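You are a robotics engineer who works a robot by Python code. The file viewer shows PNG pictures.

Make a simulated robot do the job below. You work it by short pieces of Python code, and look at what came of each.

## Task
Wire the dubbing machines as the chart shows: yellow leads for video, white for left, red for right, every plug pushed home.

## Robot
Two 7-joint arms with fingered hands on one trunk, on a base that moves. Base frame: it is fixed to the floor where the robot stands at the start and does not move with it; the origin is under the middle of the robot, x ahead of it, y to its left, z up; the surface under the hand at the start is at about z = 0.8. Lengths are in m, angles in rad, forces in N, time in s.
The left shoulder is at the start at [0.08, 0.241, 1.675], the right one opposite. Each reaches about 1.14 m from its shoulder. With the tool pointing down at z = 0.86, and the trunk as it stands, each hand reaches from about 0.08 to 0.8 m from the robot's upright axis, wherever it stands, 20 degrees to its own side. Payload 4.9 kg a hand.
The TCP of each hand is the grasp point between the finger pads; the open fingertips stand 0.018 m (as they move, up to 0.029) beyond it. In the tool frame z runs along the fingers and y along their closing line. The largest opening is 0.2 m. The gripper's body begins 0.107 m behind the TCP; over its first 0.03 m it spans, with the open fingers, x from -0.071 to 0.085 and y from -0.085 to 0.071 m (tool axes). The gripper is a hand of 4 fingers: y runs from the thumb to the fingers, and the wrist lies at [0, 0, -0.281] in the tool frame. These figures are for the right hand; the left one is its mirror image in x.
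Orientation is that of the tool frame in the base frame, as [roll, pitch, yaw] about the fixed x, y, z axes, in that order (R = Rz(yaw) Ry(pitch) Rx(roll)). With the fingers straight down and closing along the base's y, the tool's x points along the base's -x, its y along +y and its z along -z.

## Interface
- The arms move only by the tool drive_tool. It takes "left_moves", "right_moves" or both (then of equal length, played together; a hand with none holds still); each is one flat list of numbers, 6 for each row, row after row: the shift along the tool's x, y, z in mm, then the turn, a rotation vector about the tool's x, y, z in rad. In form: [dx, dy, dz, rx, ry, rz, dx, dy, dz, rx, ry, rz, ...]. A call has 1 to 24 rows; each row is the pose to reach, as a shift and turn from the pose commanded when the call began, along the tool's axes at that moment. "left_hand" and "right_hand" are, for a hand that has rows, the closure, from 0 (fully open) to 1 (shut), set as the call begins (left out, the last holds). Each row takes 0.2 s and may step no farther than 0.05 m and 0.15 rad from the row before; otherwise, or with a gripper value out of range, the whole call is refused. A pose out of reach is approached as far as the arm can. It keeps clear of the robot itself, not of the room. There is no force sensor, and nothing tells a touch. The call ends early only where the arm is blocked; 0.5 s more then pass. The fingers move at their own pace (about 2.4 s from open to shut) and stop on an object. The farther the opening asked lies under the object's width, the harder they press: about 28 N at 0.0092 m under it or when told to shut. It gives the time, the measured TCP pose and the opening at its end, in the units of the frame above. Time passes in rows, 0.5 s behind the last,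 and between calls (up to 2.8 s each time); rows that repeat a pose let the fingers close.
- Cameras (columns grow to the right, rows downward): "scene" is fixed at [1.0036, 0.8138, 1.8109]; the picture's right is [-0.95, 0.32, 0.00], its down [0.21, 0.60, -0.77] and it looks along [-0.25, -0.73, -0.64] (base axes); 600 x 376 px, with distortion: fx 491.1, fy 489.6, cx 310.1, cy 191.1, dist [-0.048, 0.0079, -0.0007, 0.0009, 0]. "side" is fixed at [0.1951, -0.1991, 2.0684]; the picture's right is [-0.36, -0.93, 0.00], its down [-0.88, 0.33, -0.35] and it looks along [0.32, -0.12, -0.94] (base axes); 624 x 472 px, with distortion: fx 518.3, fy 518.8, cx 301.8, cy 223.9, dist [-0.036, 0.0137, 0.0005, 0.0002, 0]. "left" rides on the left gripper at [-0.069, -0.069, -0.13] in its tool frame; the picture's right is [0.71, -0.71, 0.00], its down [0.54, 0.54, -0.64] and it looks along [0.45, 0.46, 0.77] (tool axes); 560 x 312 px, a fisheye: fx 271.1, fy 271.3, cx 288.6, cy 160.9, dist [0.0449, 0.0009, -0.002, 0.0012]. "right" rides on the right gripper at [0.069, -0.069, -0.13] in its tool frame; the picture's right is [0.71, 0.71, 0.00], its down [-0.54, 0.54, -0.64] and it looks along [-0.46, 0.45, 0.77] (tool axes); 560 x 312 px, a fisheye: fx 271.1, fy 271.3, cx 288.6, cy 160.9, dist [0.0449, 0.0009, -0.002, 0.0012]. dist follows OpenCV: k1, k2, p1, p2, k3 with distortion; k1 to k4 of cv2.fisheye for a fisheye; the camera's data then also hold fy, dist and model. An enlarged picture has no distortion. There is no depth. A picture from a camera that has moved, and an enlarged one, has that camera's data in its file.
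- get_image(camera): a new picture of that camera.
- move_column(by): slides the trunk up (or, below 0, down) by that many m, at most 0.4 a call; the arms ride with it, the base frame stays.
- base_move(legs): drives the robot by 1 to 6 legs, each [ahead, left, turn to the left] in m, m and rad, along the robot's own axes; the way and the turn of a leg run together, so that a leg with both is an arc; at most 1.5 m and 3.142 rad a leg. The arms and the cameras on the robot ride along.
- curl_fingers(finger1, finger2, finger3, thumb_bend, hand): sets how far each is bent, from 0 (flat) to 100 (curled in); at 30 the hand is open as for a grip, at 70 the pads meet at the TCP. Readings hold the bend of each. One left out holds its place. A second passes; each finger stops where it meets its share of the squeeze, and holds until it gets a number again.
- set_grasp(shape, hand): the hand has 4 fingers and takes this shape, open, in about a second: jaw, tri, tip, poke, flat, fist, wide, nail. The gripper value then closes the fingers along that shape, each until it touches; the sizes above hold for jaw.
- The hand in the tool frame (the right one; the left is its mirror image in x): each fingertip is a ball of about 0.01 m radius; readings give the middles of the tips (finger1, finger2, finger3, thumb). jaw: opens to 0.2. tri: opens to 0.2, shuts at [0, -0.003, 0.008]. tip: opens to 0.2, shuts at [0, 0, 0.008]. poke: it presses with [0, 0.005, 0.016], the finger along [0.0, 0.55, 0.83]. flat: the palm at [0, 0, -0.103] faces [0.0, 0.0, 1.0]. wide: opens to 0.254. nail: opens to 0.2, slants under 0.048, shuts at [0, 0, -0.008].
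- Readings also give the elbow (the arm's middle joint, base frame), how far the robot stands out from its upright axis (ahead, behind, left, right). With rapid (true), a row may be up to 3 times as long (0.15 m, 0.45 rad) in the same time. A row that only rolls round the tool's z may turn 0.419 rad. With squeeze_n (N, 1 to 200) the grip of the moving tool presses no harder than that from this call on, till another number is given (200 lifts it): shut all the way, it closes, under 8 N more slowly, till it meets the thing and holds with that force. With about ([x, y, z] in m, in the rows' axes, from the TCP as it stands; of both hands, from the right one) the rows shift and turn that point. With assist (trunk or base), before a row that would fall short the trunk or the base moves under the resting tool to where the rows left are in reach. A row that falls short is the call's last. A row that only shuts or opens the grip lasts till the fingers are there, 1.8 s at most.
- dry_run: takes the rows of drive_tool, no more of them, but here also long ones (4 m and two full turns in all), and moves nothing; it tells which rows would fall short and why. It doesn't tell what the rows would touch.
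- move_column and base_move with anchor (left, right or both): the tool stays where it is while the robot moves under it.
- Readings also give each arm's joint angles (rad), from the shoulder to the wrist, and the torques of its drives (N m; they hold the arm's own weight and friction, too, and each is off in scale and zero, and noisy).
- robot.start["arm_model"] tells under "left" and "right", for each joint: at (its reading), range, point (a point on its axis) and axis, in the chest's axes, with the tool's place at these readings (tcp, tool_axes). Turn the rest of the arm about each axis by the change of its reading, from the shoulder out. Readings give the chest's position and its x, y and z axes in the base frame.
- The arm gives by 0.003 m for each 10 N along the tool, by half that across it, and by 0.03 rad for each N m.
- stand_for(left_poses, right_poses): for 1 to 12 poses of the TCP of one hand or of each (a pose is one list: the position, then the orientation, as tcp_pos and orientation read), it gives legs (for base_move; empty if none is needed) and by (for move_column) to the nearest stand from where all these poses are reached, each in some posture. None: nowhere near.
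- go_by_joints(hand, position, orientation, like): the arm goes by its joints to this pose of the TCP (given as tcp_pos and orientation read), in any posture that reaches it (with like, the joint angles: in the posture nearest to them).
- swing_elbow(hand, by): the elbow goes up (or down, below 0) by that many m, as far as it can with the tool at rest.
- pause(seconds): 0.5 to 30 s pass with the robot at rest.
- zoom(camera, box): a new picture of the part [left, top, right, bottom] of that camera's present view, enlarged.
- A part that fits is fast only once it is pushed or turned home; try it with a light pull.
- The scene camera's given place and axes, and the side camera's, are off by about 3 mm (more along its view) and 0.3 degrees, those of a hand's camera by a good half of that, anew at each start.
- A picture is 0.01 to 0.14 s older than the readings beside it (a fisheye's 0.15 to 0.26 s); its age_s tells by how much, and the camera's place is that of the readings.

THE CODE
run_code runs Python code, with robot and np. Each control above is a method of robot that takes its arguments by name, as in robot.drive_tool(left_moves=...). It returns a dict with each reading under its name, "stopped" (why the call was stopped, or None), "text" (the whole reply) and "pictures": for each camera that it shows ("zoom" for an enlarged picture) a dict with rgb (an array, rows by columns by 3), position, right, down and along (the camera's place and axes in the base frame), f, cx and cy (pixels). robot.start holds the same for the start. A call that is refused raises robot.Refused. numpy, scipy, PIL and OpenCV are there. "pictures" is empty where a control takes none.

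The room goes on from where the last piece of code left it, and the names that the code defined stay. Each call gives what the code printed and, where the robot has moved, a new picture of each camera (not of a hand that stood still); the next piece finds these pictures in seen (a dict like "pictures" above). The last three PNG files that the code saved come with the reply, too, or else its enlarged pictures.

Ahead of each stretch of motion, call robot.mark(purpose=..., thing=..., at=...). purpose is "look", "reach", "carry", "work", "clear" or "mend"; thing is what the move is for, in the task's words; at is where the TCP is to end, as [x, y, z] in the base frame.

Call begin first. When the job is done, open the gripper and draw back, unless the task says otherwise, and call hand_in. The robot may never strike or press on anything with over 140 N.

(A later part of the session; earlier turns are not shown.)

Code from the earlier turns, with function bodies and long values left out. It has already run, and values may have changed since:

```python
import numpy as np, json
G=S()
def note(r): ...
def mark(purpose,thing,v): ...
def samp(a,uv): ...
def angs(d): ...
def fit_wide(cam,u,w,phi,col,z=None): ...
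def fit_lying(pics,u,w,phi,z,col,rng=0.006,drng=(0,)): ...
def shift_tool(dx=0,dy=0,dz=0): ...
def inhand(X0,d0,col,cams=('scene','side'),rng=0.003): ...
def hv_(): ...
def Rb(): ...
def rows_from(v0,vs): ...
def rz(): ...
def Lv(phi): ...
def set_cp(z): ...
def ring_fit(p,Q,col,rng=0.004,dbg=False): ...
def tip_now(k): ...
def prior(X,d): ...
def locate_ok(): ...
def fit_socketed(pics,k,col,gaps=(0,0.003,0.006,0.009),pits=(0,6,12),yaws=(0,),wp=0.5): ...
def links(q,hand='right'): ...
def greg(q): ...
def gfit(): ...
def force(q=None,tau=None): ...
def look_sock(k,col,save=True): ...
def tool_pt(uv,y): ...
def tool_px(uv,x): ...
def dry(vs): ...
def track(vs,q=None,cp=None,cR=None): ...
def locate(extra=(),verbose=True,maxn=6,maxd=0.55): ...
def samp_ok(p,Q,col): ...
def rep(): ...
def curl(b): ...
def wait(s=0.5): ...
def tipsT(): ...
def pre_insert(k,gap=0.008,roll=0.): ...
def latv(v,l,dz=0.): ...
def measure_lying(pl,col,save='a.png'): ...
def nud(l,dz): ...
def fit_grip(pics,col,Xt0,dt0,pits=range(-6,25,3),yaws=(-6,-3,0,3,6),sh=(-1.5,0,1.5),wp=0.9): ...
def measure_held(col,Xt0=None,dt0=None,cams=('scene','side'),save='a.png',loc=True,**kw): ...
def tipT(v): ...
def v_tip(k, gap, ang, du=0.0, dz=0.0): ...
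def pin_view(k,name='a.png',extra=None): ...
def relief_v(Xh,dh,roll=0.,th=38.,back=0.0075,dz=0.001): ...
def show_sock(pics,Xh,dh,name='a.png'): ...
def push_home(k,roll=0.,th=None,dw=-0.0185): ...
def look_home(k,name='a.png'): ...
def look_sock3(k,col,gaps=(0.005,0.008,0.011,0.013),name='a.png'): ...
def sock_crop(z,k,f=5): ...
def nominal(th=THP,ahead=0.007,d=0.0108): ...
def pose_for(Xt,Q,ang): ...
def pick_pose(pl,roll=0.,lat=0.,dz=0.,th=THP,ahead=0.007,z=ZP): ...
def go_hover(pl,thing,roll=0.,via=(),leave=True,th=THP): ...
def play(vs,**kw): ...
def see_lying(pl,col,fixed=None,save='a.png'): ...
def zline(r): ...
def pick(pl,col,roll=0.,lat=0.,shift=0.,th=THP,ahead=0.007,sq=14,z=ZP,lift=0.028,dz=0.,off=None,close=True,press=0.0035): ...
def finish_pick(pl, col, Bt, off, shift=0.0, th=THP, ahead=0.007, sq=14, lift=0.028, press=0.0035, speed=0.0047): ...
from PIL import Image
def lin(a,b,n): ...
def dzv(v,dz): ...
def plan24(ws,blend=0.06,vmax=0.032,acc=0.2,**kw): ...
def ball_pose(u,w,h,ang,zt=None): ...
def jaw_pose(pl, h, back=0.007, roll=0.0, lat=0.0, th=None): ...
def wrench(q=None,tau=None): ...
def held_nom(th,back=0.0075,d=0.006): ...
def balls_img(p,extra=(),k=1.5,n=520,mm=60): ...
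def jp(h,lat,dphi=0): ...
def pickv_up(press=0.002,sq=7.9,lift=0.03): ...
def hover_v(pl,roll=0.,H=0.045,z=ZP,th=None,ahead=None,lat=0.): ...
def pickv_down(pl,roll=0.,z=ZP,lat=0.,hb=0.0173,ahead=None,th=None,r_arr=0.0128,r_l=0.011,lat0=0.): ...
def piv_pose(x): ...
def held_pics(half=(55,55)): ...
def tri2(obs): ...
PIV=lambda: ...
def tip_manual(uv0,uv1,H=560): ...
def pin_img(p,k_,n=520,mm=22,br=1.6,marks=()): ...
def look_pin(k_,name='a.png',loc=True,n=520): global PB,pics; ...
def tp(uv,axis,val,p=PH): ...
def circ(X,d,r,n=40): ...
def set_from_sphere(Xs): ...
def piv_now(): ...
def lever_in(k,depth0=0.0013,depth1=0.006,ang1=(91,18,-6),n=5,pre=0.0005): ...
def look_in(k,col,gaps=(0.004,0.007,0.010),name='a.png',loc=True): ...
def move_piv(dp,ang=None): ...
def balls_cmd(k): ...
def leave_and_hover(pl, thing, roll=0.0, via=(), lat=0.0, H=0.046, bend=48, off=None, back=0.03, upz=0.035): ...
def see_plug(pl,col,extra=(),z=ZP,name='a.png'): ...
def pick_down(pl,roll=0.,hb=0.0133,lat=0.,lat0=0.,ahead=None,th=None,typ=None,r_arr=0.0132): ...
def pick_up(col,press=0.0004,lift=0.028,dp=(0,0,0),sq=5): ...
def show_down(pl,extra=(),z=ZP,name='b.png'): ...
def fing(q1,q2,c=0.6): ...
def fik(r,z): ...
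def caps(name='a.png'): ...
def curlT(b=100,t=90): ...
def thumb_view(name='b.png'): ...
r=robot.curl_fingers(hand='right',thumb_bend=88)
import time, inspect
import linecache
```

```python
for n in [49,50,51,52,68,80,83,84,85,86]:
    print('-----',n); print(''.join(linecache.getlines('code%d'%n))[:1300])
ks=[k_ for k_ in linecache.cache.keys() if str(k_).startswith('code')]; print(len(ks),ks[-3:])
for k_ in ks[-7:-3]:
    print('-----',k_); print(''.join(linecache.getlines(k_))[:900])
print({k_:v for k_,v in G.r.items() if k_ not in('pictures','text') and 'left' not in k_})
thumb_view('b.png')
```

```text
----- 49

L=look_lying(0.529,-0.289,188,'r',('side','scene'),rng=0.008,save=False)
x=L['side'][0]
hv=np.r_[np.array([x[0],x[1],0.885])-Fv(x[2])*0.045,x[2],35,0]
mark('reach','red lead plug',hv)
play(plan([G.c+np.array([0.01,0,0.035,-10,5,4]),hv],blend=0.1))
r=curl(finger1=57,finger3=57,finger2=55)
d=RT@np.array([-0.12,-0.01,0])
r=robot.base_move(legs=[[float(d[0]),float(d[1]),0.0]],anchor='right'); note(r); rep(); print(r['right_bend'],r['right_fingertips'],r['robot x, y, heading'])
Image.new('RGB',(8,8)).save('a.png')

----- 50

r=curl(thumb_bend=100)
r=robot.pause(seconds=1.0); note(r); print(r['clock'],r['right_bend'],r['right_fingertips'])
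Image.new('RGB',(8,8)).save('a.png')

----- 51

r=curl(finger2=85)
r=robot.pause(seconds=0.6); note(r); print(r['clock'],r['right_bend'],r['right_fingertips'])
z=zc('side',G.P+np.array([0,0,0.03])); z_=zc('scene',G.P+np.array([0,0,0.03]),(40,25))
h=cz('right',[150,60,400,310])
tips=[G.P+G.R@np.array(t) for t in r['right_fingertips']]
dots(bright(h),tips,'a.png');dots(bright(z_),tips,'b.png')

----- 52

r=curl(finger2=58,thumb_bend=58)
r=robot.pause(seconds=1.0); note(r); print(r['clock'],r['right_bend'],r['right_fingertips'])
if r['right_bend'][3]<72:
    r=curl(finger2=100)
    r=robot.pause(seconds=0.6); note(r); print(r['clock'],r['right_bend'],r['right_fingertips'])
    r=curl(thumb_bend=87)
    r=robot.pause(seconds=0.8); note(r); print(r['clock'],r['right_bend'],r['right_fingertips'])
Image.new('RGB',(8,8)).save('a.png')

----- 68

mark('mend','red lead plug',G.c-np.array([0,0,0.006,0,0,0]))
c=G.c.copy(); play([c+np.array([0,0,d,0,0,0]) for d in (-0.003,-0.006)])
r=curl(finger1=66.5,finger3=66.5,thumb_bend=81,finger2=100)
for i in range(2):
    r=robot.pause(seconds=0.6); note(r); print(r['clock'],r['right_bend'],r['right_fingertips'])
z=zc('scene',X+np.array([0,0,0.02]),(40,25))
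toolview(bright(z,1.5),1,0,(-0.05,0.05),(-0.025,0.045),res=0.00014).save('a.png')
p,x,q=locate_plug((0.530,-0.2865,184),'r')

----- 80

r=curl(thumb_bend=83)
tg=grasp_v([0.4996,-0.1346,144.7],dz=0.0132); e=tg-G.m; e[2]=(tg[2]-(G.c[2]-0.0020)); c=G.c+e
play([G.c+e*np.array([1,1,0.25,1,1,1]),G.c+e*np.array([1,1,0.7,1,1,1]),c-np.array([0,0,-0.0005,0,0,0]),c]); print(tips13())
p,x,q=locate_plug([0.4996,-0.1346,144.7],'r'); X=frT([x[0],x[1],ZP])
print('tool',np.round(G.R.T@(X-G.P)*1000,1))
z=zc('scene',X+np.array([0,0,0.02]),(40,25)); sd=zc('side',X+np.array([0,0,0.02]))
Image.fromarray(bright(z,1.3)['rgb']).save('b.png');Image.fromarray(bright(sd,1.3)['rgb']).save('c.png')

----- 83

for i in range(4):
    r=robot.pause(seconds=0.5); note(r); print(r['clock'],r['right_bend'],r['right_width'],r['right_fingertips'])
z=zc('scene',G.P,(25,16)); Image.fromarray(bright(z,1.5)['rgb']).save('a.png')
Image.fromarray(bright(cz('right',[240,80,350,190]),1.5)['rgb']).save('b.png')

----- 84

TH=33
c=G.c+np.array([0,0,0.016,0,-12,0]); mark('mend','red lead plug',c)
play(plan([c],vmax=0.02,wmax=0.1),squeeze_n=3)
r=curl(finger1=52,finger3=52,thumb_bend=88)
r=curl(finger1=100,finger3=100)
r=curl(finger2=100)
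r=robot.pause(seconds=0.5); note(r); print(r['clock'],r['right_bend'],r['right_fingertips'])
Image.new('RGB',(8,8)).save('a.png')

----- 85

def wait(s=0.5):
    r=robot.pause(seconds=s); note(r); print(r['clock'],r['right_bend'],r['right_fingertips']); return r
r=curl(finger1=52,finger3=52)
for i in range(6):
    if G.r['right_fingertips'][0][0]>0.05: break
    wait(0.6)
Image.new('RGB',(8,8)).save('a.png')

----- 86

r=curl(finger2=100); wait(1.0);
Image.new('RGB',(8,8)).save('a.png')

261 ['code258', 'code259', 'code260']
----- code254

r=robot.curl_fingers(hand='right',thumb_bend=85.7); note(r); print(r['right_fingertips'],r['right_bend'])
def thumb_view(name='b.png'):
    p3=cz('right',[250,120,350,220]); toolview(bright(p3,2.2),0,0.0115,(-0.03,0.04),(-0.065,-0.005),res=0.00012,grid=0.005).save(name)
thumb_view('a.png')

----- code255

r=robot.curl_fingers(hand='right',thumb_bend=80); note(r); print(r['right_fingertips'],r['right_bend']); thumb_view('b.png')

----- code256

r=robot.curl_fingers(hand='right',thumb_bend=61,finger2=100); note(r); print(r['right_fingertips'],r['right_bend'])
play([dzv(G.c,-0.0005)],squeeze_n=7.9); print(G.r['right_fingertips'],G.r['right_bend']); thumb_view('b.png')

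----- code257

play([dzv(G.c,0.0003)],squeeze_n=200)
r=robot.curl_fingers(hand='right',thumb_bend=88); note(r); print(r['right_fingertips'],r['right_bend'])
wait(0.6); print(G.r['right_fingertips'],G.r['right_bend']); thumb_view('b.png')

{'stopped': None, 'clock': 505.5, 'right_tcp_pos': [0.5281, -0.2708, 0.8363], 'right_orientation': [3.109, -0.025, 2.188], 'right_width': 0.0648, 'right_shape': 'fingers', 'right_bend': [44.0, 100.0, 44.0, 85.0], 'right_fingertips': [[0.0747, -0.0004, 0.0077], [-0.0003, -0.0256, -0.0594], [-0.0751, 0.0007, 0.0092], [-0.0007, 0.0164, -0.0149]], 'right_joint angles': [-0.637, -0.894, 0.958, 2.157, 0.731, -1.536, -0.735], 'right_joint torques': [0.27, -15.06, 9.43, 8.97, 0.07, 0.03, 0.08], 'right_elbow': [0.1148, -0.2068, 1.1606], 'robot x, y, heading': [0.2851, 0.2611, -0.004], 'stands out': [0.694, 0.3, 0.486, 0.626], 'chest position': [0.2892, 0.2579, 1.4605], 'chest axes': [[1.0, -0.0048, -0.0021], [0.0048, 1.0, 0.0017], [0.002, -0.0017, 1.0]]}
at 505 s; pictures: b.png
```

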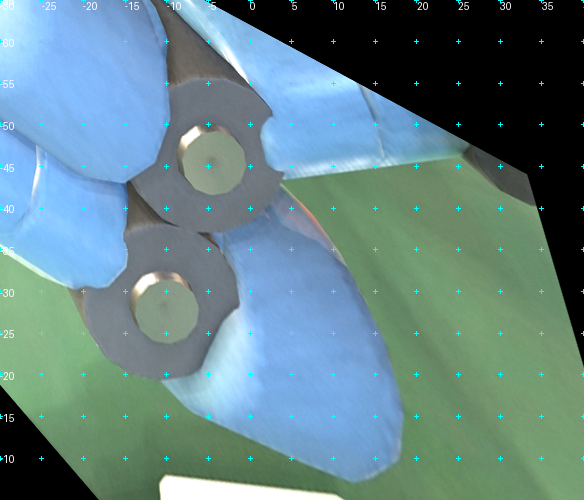

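```python
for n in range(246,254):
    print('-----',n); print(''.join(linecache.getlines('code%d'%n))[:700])
print(G.r['text'][:1500])
thumb_view('b.png')
```

```text
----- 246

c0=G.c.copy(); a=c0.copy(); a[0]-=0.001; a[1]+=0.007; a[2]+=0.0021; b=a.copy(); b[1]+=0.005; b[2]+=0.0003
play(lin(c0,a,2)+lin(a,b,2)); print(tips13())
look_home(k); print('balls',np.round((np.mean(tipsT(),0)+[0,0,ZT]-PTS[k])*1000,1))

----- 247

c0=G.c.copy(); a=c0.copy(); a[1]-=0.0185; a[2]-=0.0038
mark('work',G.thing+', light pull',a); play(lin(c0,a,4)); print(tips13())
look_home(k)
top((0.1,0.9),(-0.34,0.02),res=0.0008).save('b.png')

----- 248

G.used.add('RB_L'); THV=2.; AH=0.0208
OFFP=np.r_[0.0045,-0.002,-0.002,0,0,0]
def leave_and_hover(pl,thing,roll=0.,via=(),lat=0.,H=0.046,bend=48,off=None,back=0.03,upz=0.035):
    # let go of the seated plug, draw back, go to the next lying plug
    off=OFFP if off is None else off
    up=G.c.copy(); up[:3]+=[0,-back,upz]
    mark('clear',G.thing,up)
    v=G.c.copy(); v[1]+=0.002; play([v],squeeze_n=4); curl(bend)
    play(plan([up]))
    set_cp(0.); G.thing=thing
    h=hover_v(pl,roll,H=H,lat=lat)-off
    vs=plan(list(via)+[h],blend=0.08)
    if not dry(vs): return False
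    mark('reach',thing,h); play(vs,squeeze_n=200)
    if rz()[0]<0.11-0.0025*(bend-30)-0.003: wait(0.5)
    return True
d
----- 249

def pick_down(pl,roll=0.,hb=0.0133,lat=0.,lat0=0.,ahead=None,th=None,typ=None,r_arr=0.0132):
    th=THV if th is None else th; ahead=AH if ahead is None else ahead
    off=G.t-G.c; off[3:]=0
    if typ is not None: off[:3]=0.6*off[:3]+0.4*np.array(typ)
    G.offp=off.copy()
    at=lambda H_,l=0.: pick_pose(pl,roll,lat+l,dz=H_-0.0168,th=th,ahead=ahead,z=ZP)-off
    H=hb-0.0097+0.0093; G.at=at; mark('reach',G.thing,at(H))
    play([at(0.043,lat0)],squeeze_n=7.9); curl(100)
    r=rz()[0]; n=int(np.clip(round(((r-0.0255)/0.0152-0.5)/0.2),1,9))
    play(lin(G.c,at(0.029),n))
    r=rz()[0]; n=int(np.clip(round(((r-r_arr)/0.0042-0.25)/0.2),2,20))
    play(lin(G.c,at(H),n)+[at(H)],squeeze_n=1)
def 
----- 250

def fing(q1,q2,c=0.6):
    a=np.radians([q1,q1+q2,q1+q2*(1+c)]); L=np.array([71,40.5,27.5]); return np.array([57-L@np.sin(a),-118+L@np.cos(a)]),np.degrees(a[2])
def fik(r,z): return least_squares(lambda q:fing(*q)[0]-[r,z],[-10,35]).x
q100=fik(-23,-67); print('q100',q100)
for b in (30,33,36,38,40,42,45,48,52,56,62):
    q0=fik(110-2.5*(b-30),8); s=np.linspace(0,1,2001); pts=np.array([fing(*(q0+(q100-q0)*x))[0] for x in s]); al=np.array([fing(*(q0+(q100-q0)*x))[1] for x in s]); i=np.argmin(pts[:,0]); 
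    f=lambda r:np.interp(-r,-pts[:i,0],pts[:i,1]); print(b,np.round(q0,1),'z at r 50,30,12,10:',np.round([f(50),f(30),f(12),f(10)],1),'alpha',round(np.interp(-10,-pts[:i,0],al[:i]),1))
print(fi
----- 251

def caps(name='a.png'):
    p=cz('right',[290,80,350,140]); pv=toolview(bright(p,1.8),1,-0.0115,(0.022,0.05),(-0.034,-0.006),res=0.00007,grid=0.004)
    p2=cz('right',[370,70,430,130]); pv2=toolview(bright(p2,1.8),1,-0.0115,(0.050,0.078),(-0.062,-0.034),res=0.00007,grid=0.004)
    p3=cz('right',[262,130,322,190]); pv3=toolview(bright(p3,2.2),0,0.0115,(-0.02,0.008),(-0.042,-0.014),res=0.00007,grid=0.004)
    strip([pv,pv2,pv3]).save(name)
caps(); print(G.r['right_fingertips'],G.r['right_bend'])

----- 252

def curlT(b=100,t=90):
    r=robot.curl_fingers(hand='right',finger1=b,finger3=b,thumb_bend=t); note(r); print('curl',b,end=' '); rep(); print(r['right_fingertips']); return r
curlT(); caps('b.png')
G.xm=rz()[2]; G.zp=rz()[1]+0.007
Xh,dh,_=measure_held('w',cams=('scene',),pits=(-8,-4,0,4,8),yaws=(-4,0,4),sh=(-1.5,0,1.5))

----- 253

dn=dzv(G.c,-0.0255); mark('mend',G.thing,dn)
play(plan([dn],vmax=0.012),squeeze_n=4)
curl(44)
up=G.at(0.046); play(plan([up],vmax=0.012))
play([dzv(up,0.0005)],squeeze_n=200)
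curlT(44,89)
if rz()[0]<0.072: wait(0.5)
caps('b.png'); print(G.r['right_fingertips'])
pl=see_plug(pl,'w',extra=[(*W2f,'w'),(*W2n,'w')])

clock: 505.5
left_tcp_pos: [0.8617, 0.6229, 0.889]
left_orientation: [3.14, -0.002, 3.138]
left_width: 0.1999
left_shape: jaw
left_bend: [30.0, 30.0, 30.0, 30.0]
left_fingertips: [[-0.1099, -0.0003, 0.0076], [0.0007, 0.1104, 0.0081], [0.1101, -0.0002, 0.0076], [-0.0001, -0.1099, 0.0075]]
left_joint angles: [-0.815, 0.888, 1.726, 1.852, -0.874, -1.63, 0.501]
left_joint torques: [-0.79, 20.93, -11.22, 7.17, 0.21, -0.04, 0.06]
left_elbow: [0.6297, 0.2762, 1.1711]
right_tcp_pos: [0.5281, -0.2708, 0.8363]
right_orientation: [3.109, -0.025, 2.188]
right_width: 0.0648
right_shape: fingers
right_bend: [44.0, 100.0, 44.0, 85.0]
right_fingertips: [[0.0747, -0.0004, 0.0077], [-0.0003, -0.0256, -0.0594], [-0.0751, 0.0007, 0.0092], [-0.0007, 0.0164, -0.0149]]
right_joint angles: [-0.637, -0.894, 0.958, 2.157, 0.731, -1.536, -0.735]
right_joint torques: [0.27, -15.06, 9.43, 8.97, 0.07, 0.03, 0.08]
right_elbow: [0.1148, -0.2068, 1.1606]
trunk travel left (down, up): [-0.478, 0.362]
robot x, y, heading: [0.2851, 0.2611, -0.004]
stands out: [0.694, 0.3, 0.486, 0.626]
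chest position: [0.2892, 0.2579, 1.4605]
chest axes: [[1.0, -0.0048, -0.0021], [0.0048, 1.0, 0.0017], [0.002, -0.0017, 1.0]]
at 505 s; pictures: b.png
```

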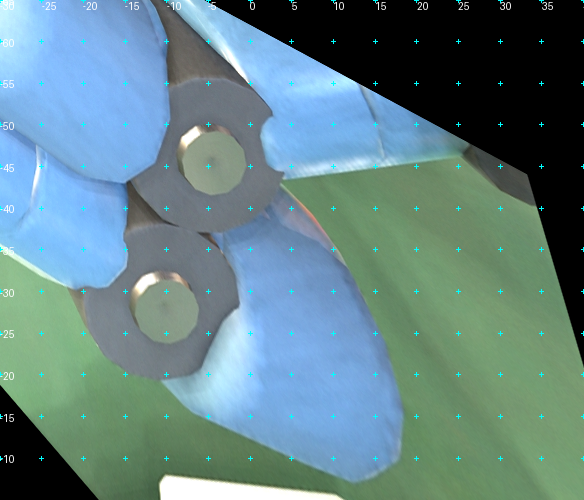

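```python
print(np.round(fik(-16.4,-15),1),np.round(fik(-21.5,-26),1),np.round(fik(-26,-57.5),1),np.round(fik(-23,-67),1),np.round(fik(10,8),1))
mark('mend',G.thing,G.c)
play([dzv(G.c,-0.0003)],squeeze_n=3); print(G.r['right_fingertips'],G.r['right_bend'])
r=robot.curl_fingers(hand='right',finger2=100); note(r); print(r['right_fingertips'],r['right_bend'])
thumb_view('b.png')
```

```text
[12.9 37.6] [13.4 45.4] [15.8 65.5] [15.6 72.8] [ 6.9 22.4]
t 505.7  | cmd [ 0.2168 -0.1726  0.8391] [173.8   2.    1.5] | m-c [ 4.4 -1.8 -2.8] | r,z,x,y [74.9  8.4 -0.2  0.2] | F [0.2 0.1 0.3]
[[0.0747, -0.0004, 0.0077], [0.0002, -0.0243, -0.0602], [-0.0751, 0.0007, 0.0092], [-0.0007, 0.0164, -0.0149]] [44.0, 100.0, 44.0, 85.0]
[[0.0747, -0.0004, 0.0077], [0.0002, -0.0243, -0.0602], [-0.0751, 0.0007, 0.0092], [0.0003, 0.015, -0.0133]] [44.0, 100.0, 44.0, 85.0]
at 507 s; pictures: scene, side, b.png
```

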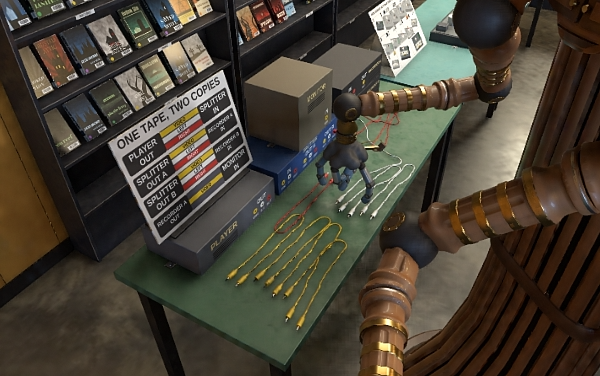

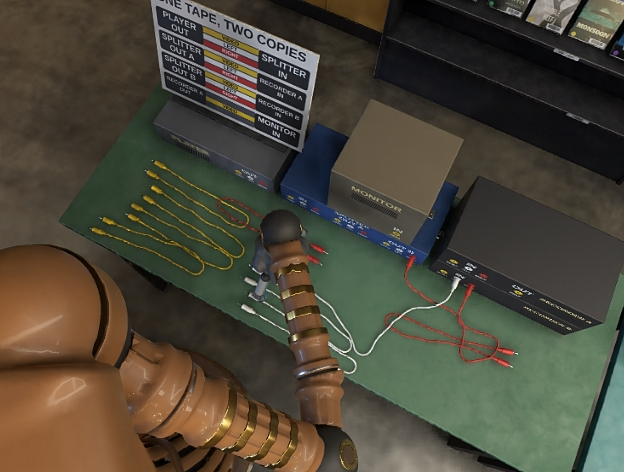

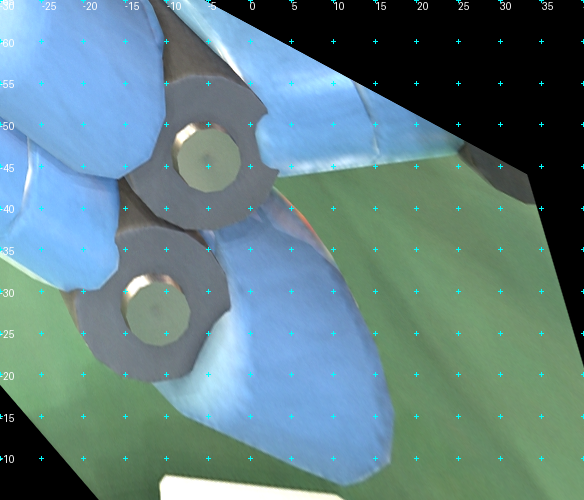

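```python
def joints(q1,q2,c=0.6):
    a=np.radians([q1,q1+q2,q1+q2*(1+c)]); L=np.array([71,40.5,27.5]); p=np.array([57.,-118]); out=[p]
    for l,x in zip(L,a): p=p+l*np.array([-np.sin(x),np.cos(x)]); out.append(p)
    return np.array(out)
def segd(a,b,c,d):
    s=np.linspace(0,1,30)[:,None]; A=a+(b-a)*s; B=c+(d-c)*s; return np.linalg.norm(A[:,None]-B[None],axis=2).min()
for q100 in (fik(-26,-57.5),fik(-23,-67)):
    print('q100',np.round(q100,1),np.round(joints(*q100),1).tolist())
    F2=joints(*fik(-26,-58))
    q70=fik(10,8)
    for b in (80,85,88,91): print(' canon',b,np.round(joints(*(q70+(q100-q70)*(b-70)/30))[2:],1).tolist())
    for b in (20,25,30,35,40,44,48,52,58):
        q0=fik(110-2.5*(b-30),8) if b>=30 else fik(110,8)+np.array([-0.8,0])*(30-b)
        z10=None
        for s in np.linspace(0,1,300):
            J=joints(*(q0+(q100-q0)*s))
            if z10 is None and J[3,0]<10: z10=J[3,1]
            T=J*[-1,1]
            d=min(segd(T[i],T[i+1],F2[j],F2[j+1]) for i in (1,2) for j in (1,2))
            if d<18: break
        cl=min(segd(T[i],T[i+1],np.array([0,-10.]),np.array([0,-10.])) for i in (1,2))
        print(b,np.round(q0,1),'z10',None if z10 is None else round(z10,1),'stop s',round(s,2),'PIP,DIP,tip',np.round(T[1:],0).tolist(),'clear',round(cl,1))
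Image.new('RGB',(8,8)).save('a.png')
```

```text
q100 [15.8 65.5] [[57.0, -118.0], [37.7, -49.7], [-2.3, -43.5], [-26.0, -57.5]]
 canon 80 [[15.4, -20.2], [-10.2, -10.2]]
 canon 85 [[9.8, -25.3], [-17.4, -21.3]]
 canon 88 [[6.7, -28.6], [-20.8, -28.4]]
 canon 91 [[4.0, -32.2], [-23.3, -35.6]]
20 [-40.5  16. ] z10 -8.2 stop s 0.78 PIP,DIP,tip [[-53.0, -47.0], [-18.0, -26.0], [9.0, -26.0]] clear 16.2
25 [-36.5  16. ] z10 -7.4 stop s 0.77 PIP,DIP,tip [[-52.0, -47.0], [-18.0, -26.0], [10.0, -26.0]] clear 16.0
30 [-32.5  16. ] z10 -6.4 stop s 0.76 PIP,DIP,tip [[-52.0, -47.0], [-17.0, -26.0], [10.0, -26.0]] clear 15.8
35 [-34.3  27.2] z10 -9.9 stop s 0.74 PIP,DIP,tip [[-54.0, -47.0], [-20.0, -26.0], [8.0, -26.0]] clear 16.0
40 [-32.6  33.4] z10 -11.6 stop s 0.71 PIP,DIP,tip [[-55.0, -47.0], [-21.0, -25.0], [7.0, -26.0]] clear 16.0
44 [-30.   36.3] z10 -12.0 stop s 0.69 PIP,DIP,tip [[-55.0, -47.0], [-21.0, -25.0], [6.0, -26.0]] clear 15.9
48 [-26.4  37.9] z10 -11.6 stop s 0.66 PIP,DIP,tip [[-55.0, -47.0], [-21.0, -25.0], [7.0, -26.0]] clear 15.9
52 [-22.1  38.3] z10 -10.5 stop s 0.64 PIP,DIP,tip [[-54.0, -47.0], [-20.0, -25.0], [7.0, -26.0]] clear 15.9
58 [-14.3  36.6] z10 -7.2 stop s 0.61 PIP,DIP,tip [[-52.0, -47.0], [-18.0, -26.0], [10.0, -26.0]] clear 15.8
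q100 [15.6 72.8] [[57.0, -118.0], [37.9, -49.6], [-2.6, -48.5], [-23.0, -67.0]]
 canon 80 [[14.3, -21.5], [-11.9, -13.2]]
 canon 85 [[8.5, -27.4], [-19.0, -26.2]]
 canon 88 [[5.4, -31.3], [-21.9, -34.4]]
 canon 91 [[2.8, -35.4], [-23.7, -42.7]]
20 [-40.5  16. ] z10 -11.5 stop s 0.73 PIP,DIP,tip [[-57.0, -47.0], [-23.0, -25.0], [5.0, -26.0]] clear 15.9
25 [-36.5  16. ] z10 -10.1 stop s 0.72 PIP,DIP,tip [[-56.0, -47.0], [-21.0, -25.0], [6.0, -26.0]] clear 16.2
30 [-32.5  16. ] z10 -9.0 stop s 0.71 PIP,DIP,tip [[-55.0, -47.0], [-21.0, -26.0], [7.0, -26.0]] clear 16.1
35 [-34.3  27.2] z10 -12.7 stop s 0.68 PIP,DIP,tip [[-58.0, -47.0], [-24.0, -25.0], [4.0, -26.0]] clear 16.2
40 [-32.6  33.4] z10 -14.4 stop s 0.64 PIP,DIP,tip [[-59.0, -47.0], [-25.0, -25.0], [2.0, -26.0]] clear 16.0
44 [-30.   36.3] z10 -14.7 stop s 0.62 PIP,DIP,tip [[-59.0, -47.0], [-25.0, -25.0], [2.0, -26.0]] clear 16.2
48 [-26.4  37.9] z10 -14.1 stop s 0.59 PIP,DIP,tip [[-59.0, -47.0], [-25.0, -25.0], [3.0, -26.0]] clear 16.0
52 [-22.1  38.3] z10 -12.8 stop s 0.57 PIP,DIP,tip [[-58.0, -47.0], [-24.0, -25.0], [4.0, -26.0]] clear 16.0
58 [-14.3  36.6] z10 -8.7 stop s 0.54 PIP,DIP,tip [[-55.0, -47.0], [-20.0, -26.0], [7.0, -26.0]] clear 16.1
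at 507 s; pictures: a.png
```

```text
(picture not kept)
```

```python
r=robot.curl_fingers(hand='right',thumb_bend=90); note(r); print(r['right_fingertips'],r['right_bend'])
thumb_view('b.png')
```

```text
[[0.0747, -0.0004, 0.0077], [0.0, -0.0247, -0.0613], [-0.0751, 0.0007, 0.0092], [0.0004, 0.0157, -0.0151]] [44.0, 100.0, 44.0, 86.0]
at 508 s; pictures: scene, side, b.png
```

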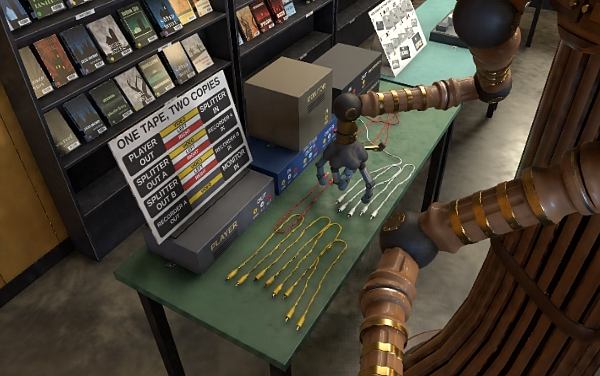

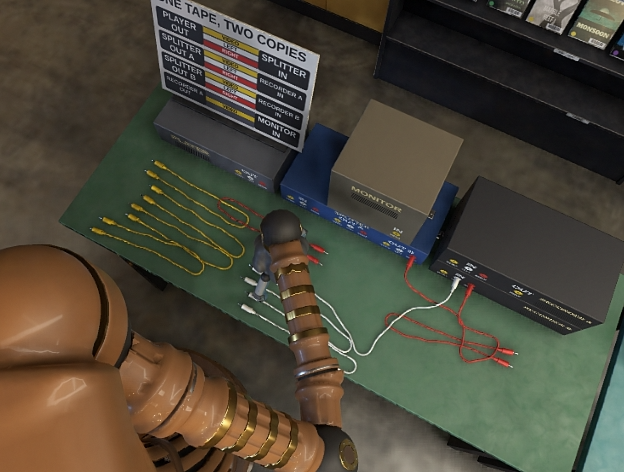

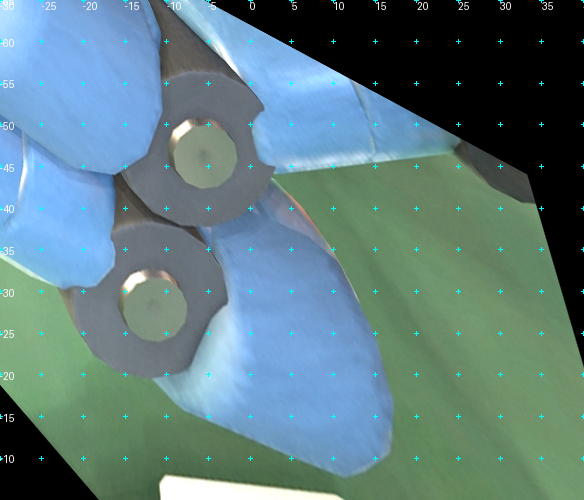

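```python
r=robot.pause(seconds=2.0); note(r); print(r['right_fingertips'],r['right_bend'])
thumb_view('b.png')
```

```text
[[0.0747, -0.0004, 0.0077], [0.0, -0.0247, -0.0613], [-0.0751, 0.0007, 0.0092], [0.0004, 0.0157, -0.0151]] [44.0, 100.0, 44.0, 86.0]
at 510 s; pictures: scene, side, b.png
```

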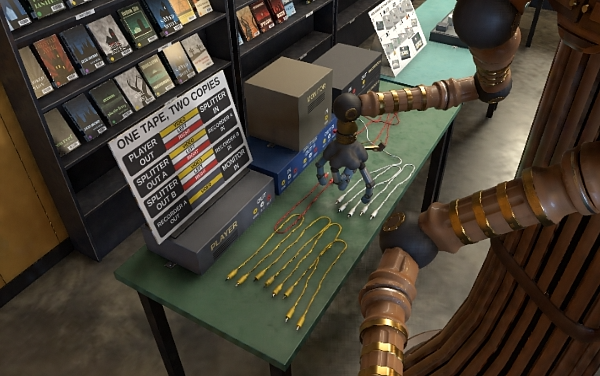

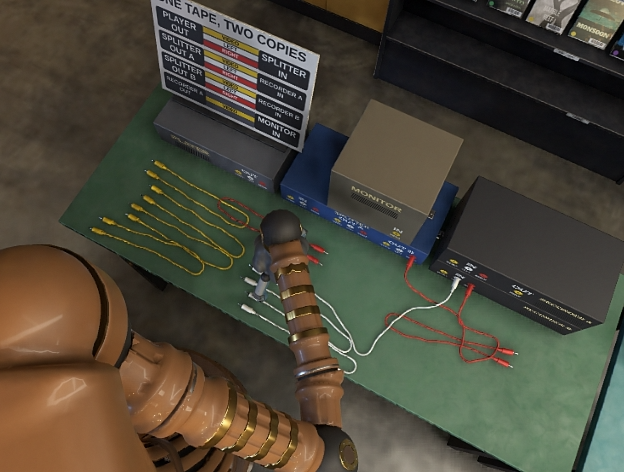

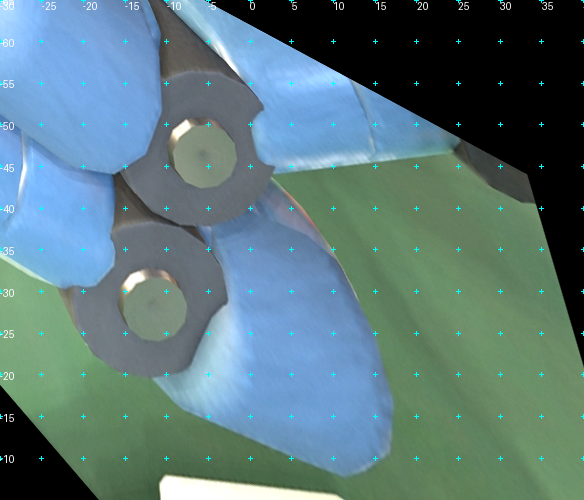

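```python
play([dzv(G.c,0.0003)],squeeze_n=200)
r=robot.curl_fingers(hand='right',thumb_bend=76); note(r); print(r['right_fingertips'],r['right_bend'])
r=robot.curl_fingers(hand='right',finger2=100); note(r); print(r['right_fingertips'],r['right_bend'])
thumb_view('b.png')
```

```text
t 510.2  | cmd [ 0.2168 -0.1726  0.8394] [173.8   2.    1.5] | m-c [ 4.3 -1.1 -1. ] | r,z,x,y [74.9  8.4 -0.2  0.2] | F [0.1 0.2 0.6]
[[0.0747, -0.0004, 0.0077], [0.0004, -0.0265, -0.0583], [-0.0751, 0.0007, 0.0092], [0.0001, 0.003, -0.0003]] [44.0, 100.0, 44.0, 77.0]
[[0.0747, -0.0004, 0.0077], [0.0004, -0.0265, -0.0583], [-0.0751, 0.0007, 0.0092], [0.0001, 0.003, -0.0003]] [44.0, 100.0, 44.0, 77.0]
at 512 s; pictures: scene, right, side, b.png
```

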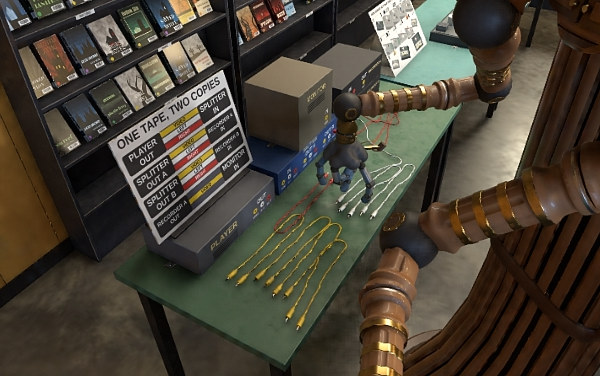

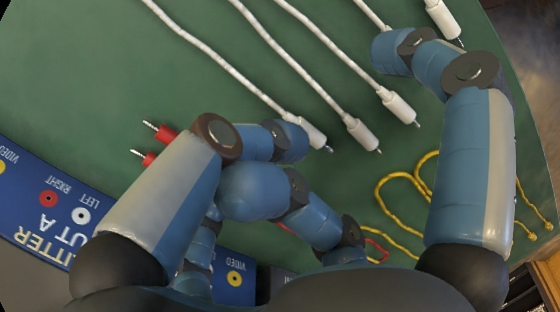

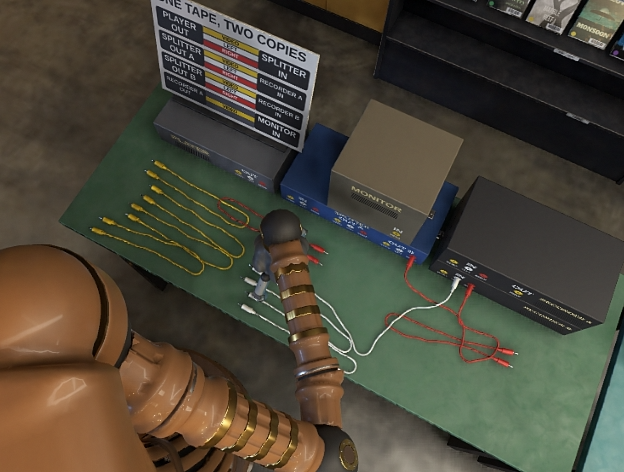

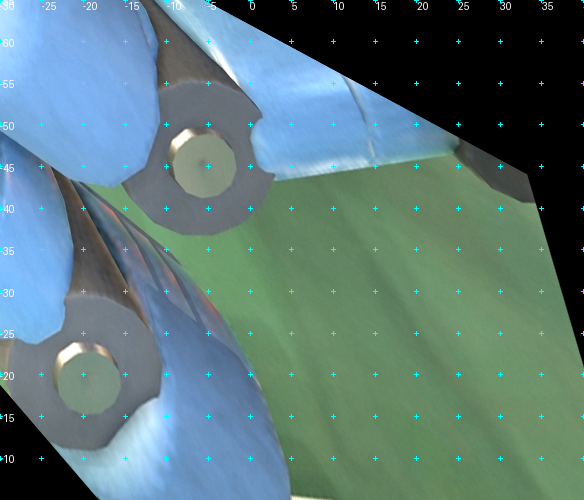

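```python
play([dzv(G.c,-0.0003)],squeeze_n=3)
r=robot.curl_fingers(hand='right',thumb_bend=89); note(r); print(r['right_fingertips'],r['right_bend'])
last=None
for i in range(5):
    r=robot.pause(seconds=0.8); note(r); print(r['right_fingertips'],r['right_bend'])
    if last==r['right_fingertips']: break
    last=r['right_fingertips']
thumb_view('b.png')
```

```text
t 512.3  | cmd [ 0.2168 -0.1726  0.8391] [173.8   2.    1.5] | m-c [ 4.2 -1.  -0.7] | r,z,x,y [74.9  8.4 -0.2  0.2] | F [0.2 0.1 0. ]
[[0.0747, -0.0004, 0.0077], [0.0002, -0.0245, -0.0592], [-0.0751, 0.0007, 0.0092], [-0.0003, 0.0106, -0.0076]] [44.0, 100.0, 44.0, 80.0]
[[0.0747, -0.0004, 0.0077], [0.0, -0.0242, -0.0598], [-0.0751, 0.0007, 0.0092], [-0.0002, 0.0143, -0.0119]] [44.0, 100.0, 44.0, 83.0]
[[0.0747, -0.0004, 0.0077], [0.0, -0.0242, -0.0598], [-0.0751, 0.0007, 0.0092], [0.0001, 0.0152, -0.0131]] [44.0, 100.0, 44.0, 84.0]
[[0.0747, -0.0004, 0.0077], [0.0, -0.0242, -0.0598], [-0.0751, 0.0007, 0.0092], [0.0001, 0.0152, -0.0131]] [44.0, 100.0, 44.0, 84.0]
at 516 s; pictures: scene, right, side, b.png
```

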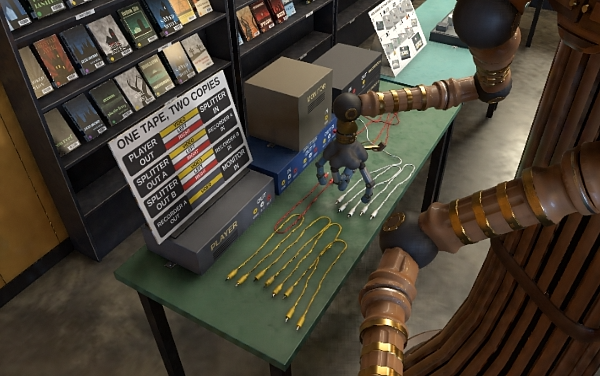

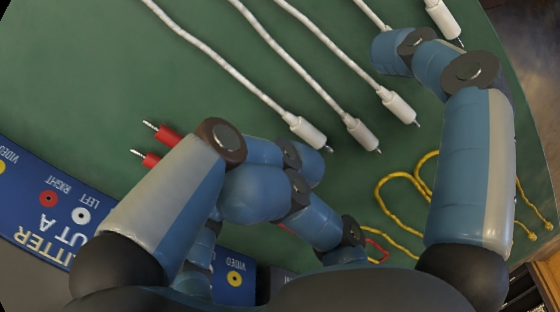

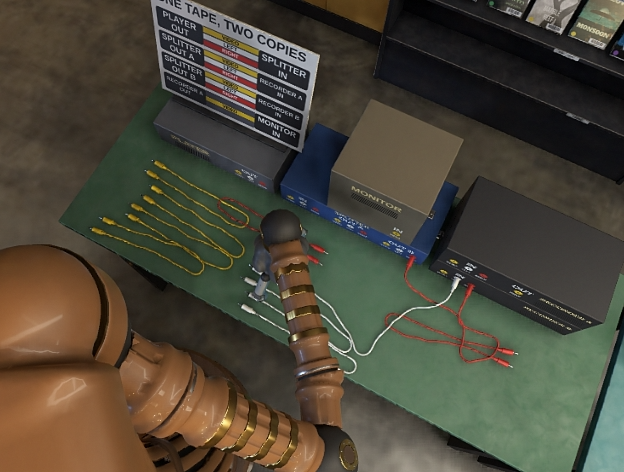

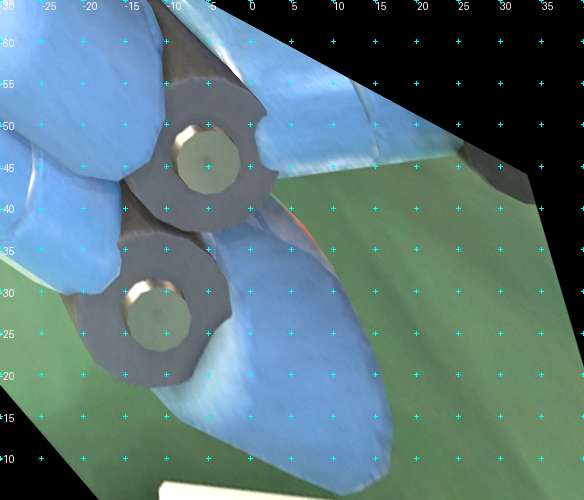

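```python
for i in range(6):
    r=robot.curl_fingers(hand='right',thumb_bend=92); note(r); print(r['right_fingertips'][1::2],r['right_bend'])
    if r['right_fingertips'][3][2]<-0.025: break
    if i>=2 and r['right_fingertips'][3][2]>-0.0155: break
thumb_view('b.png')
```

```text
[[0.0, -0.0242, -0.0598], [0.0001, 0.0152, -0.0131]] [44.0, 100.0, 44.0, 84.0]
[[0.0, -0.0242, -0.0598], [0.0001, 0.0152, -0.0131]] [44.0, 100.0, 44.0, 84.0]
[[0.0, -0.0242, -0.0598], [0.0001, 0.0152, -0.0131]] [44.0, 100.0, 44.0, 84.0]
at 519 s; pictures: scene, side, b.png
```

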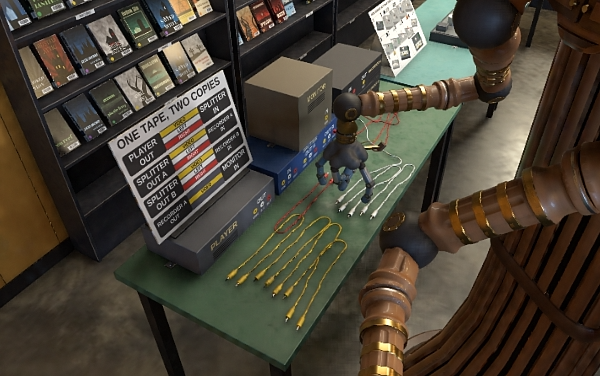

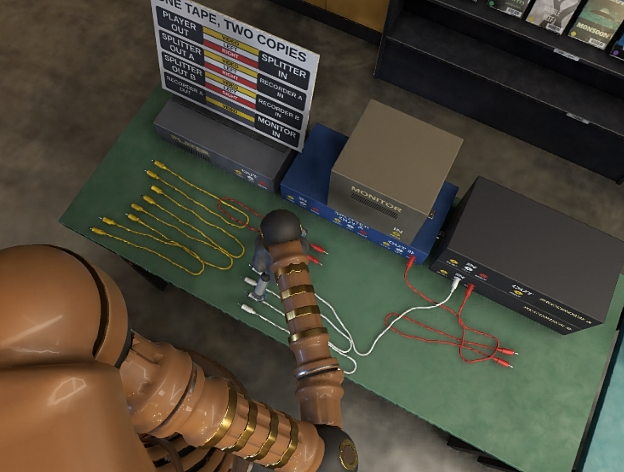

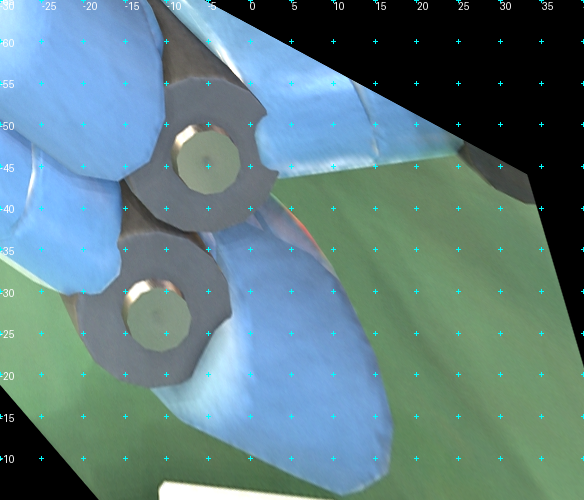

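```python
play([dzv(G.c,0.0003)],squeeze_n=7.9); curl(100)
r_=rz()[0]; wait(max(0.5,(r_-0.022)/0.0152))
play([dzv(G.c,-0.0003)],squeeze_n=3); print(G.r['right_fingertips'],G.r['right_bend'])
last=None
for i in range(4):
    r=robot.pause(seconds=0.8); note(r); print(r['right_fingertips'],r['right_bend'])
    if last==r['right_fingertips']: break
    last=r['right_fingertips']
caps('a.png'); thumb_view('b.png')
```

```text
t 519.3  | cmd [ 0.2168 -0.1726  0.8394] [173.8   2.    1.5] | m-c [ 4.3 -1.1 -1. ] | r,z,x,y [74.9  8.4 -0.2  0.2] | F [0.1 0.1 0.1]
curl 100 t 520.6  | cmd [ 0.2168 -0.1726  0.8394] [173.8   2.    1.5] | m-c [ 4.2 -1.  -1. ] | r,z,x,y [57.2  6.8 -0.1 -0.2] | F [0.2 0.1 0.2]
t 522.9  | cmd [ 0.2168 -0.1726  0.8394] [173.8   2.    1.5] | m-c [ 4.3 -1.1 -1. ] | r,z,x,y [22.8 -6.4  0.3  0. ] | F [0.2 0.  0.5]
t 523.6  | cmd [ 0.2168 -0.1726  0.8391] [173.8   2.    1.5] | m-c [ 4.8 -1.3 -0.3] | r,z,x,y [ 17.6 -11.2   0.1  -0.2] | F [ 0.2 -0.   0.1]
[[0.0178, -0.0002, -0.0114], [0.0003, -0.0231, -0.0613], [-0.0175, -0.0002, -0.011], [0.0, 0.019, -0.0198]] [73.0, 100.0, 73.0, 85.0]
[[0.0149, 0.0002, -0.0138], [-0.0007, -0.0221, -0.0621], [-0.0152, -0.0002, -0.0134], [-0.0001, 0.0199, -0.0208]] [74.0, 100.0, 74.0, 87.0]
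[[0.0149, 0.0002, -0.0138], [0.0003, -0.023, -0.0619], [-0.0153, 0.001, -0.0124], [-0.0001, 0.0199, -0.0208]] [75.0, 100.0, 75.0, 87.0]
[[0.0154, 0.0012, -0.0137], [0.0001, -0.0228, -0.0634], [-0.0149, -0.0001, -0.0128], [-0.0001, 0.0199, -0.0208]] [75.0, 100.0, 75.0, 86.0]
[[0.0154, 0.0012, -0.0137], [0.0003, -0.0218, -0.063], [-0.0148, 0.0011, -0.013], [-0.0001, 0.0199, -0.0208]] [75.0, 100.0, 75.0, 88.0]
at 527 s; pictures: scene, right, side, a.png, b.png
```

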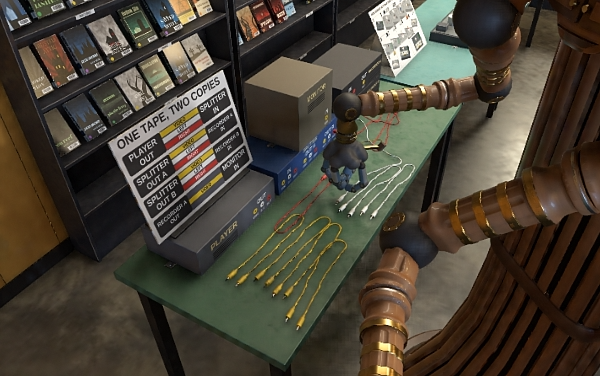

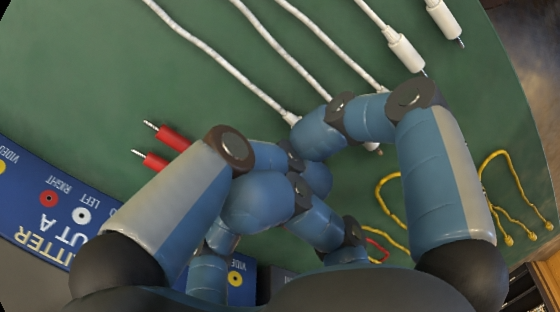

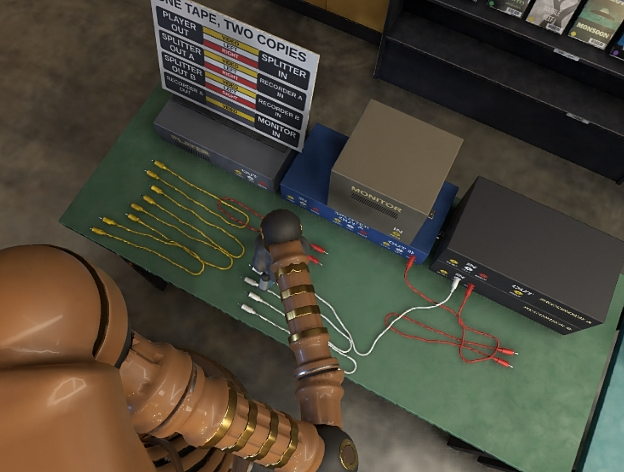

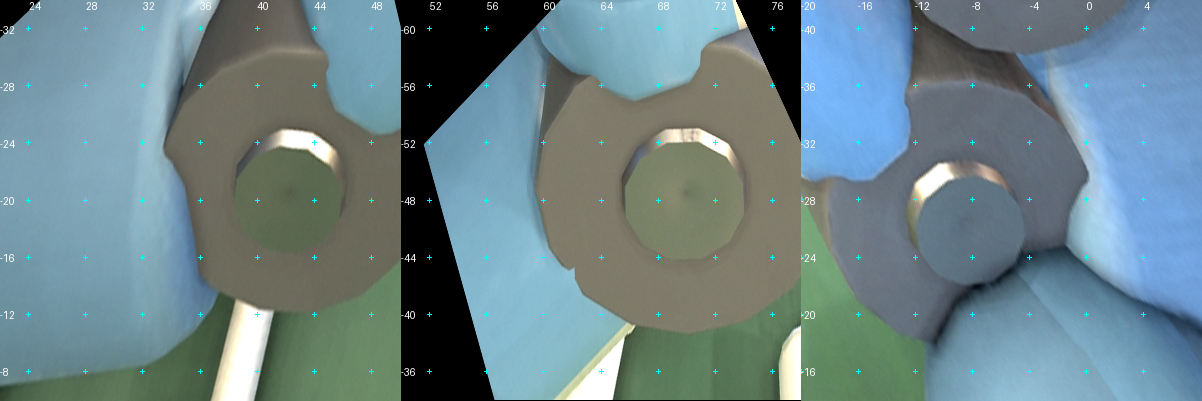

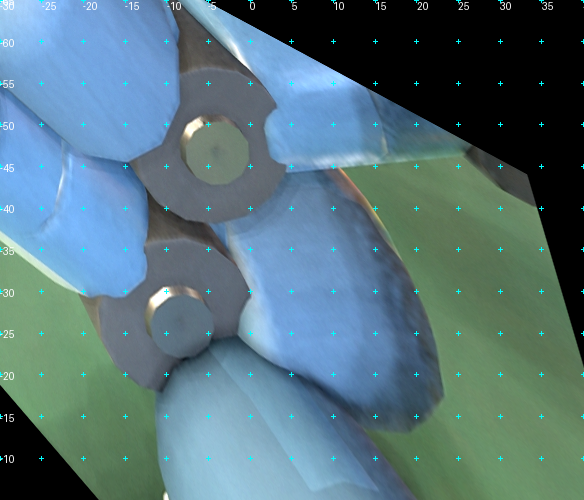

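```python
play([dzv(G.c,0.0003)],squeeze_n=5); print(G.r['right_fingertips'],G.r['right_bend'])
curlT(100,92); print(G.r['right_bend'])
wait(0.6); print(G.r['right_fingertips'],G.r['right_bend'])
thumb_view('b.png')
```

```text
t 527.1  | cmd [ 0.2168 -0.1726  0.8394] [173.8   2.    1.5] | m-c [ 4.8 -1.3 -0.6] | r,z,x,y [ 15.  -14.    0.4   1.2] | F [0.2 0.  0.5]
[[0.0154, 0.0012, -0.0137], [0.0003, -0.0218, -0.063], [-0.0145, 0.0012, -0.0142], [-0.0001, 0.0199, -0.0208]] [75.0, 100.0, 75.0, 87.0]
curl 100 t 528.0  | cmd [ 0.2168 -0.1726  0.8394] [173.8   2.    1.5] | m-c [ 4.8 -1.3 -0.6] | r,z,x,y [ 13.6 -13.9  -0.4   1.1] | F [ 0.2  0.1 -0.1]
[[0.0132, 0.0011, -0.0148], [0.0002, -0.0215, -0.0646], [-0.0141, 0.0011, -0.013], [-0.0001, 0.0213, -0.0206]]
[75.0, 100.0, 75.0, 88.0]
t 528.6  | cmd [ 0.2168 -0.1726  0.8394] [173.8   2.    1.5] | m-c [ 4.7 -1.3 -0.7] | r,z,x,y [ 14.  -12.9  -0.    0.9] | F [ 0.2 -0.   0.3]
[[0.014, 0.0007, -0.0128], [0.0002, -0.0215, -0.0646], [-0.0141, 0.0011, -0.013], [0.0006, 0.0211, -0.0222]] [75.0, 100.0, 75.0, 89.0]
at 529 s; pictures: scene, side, b.png
```

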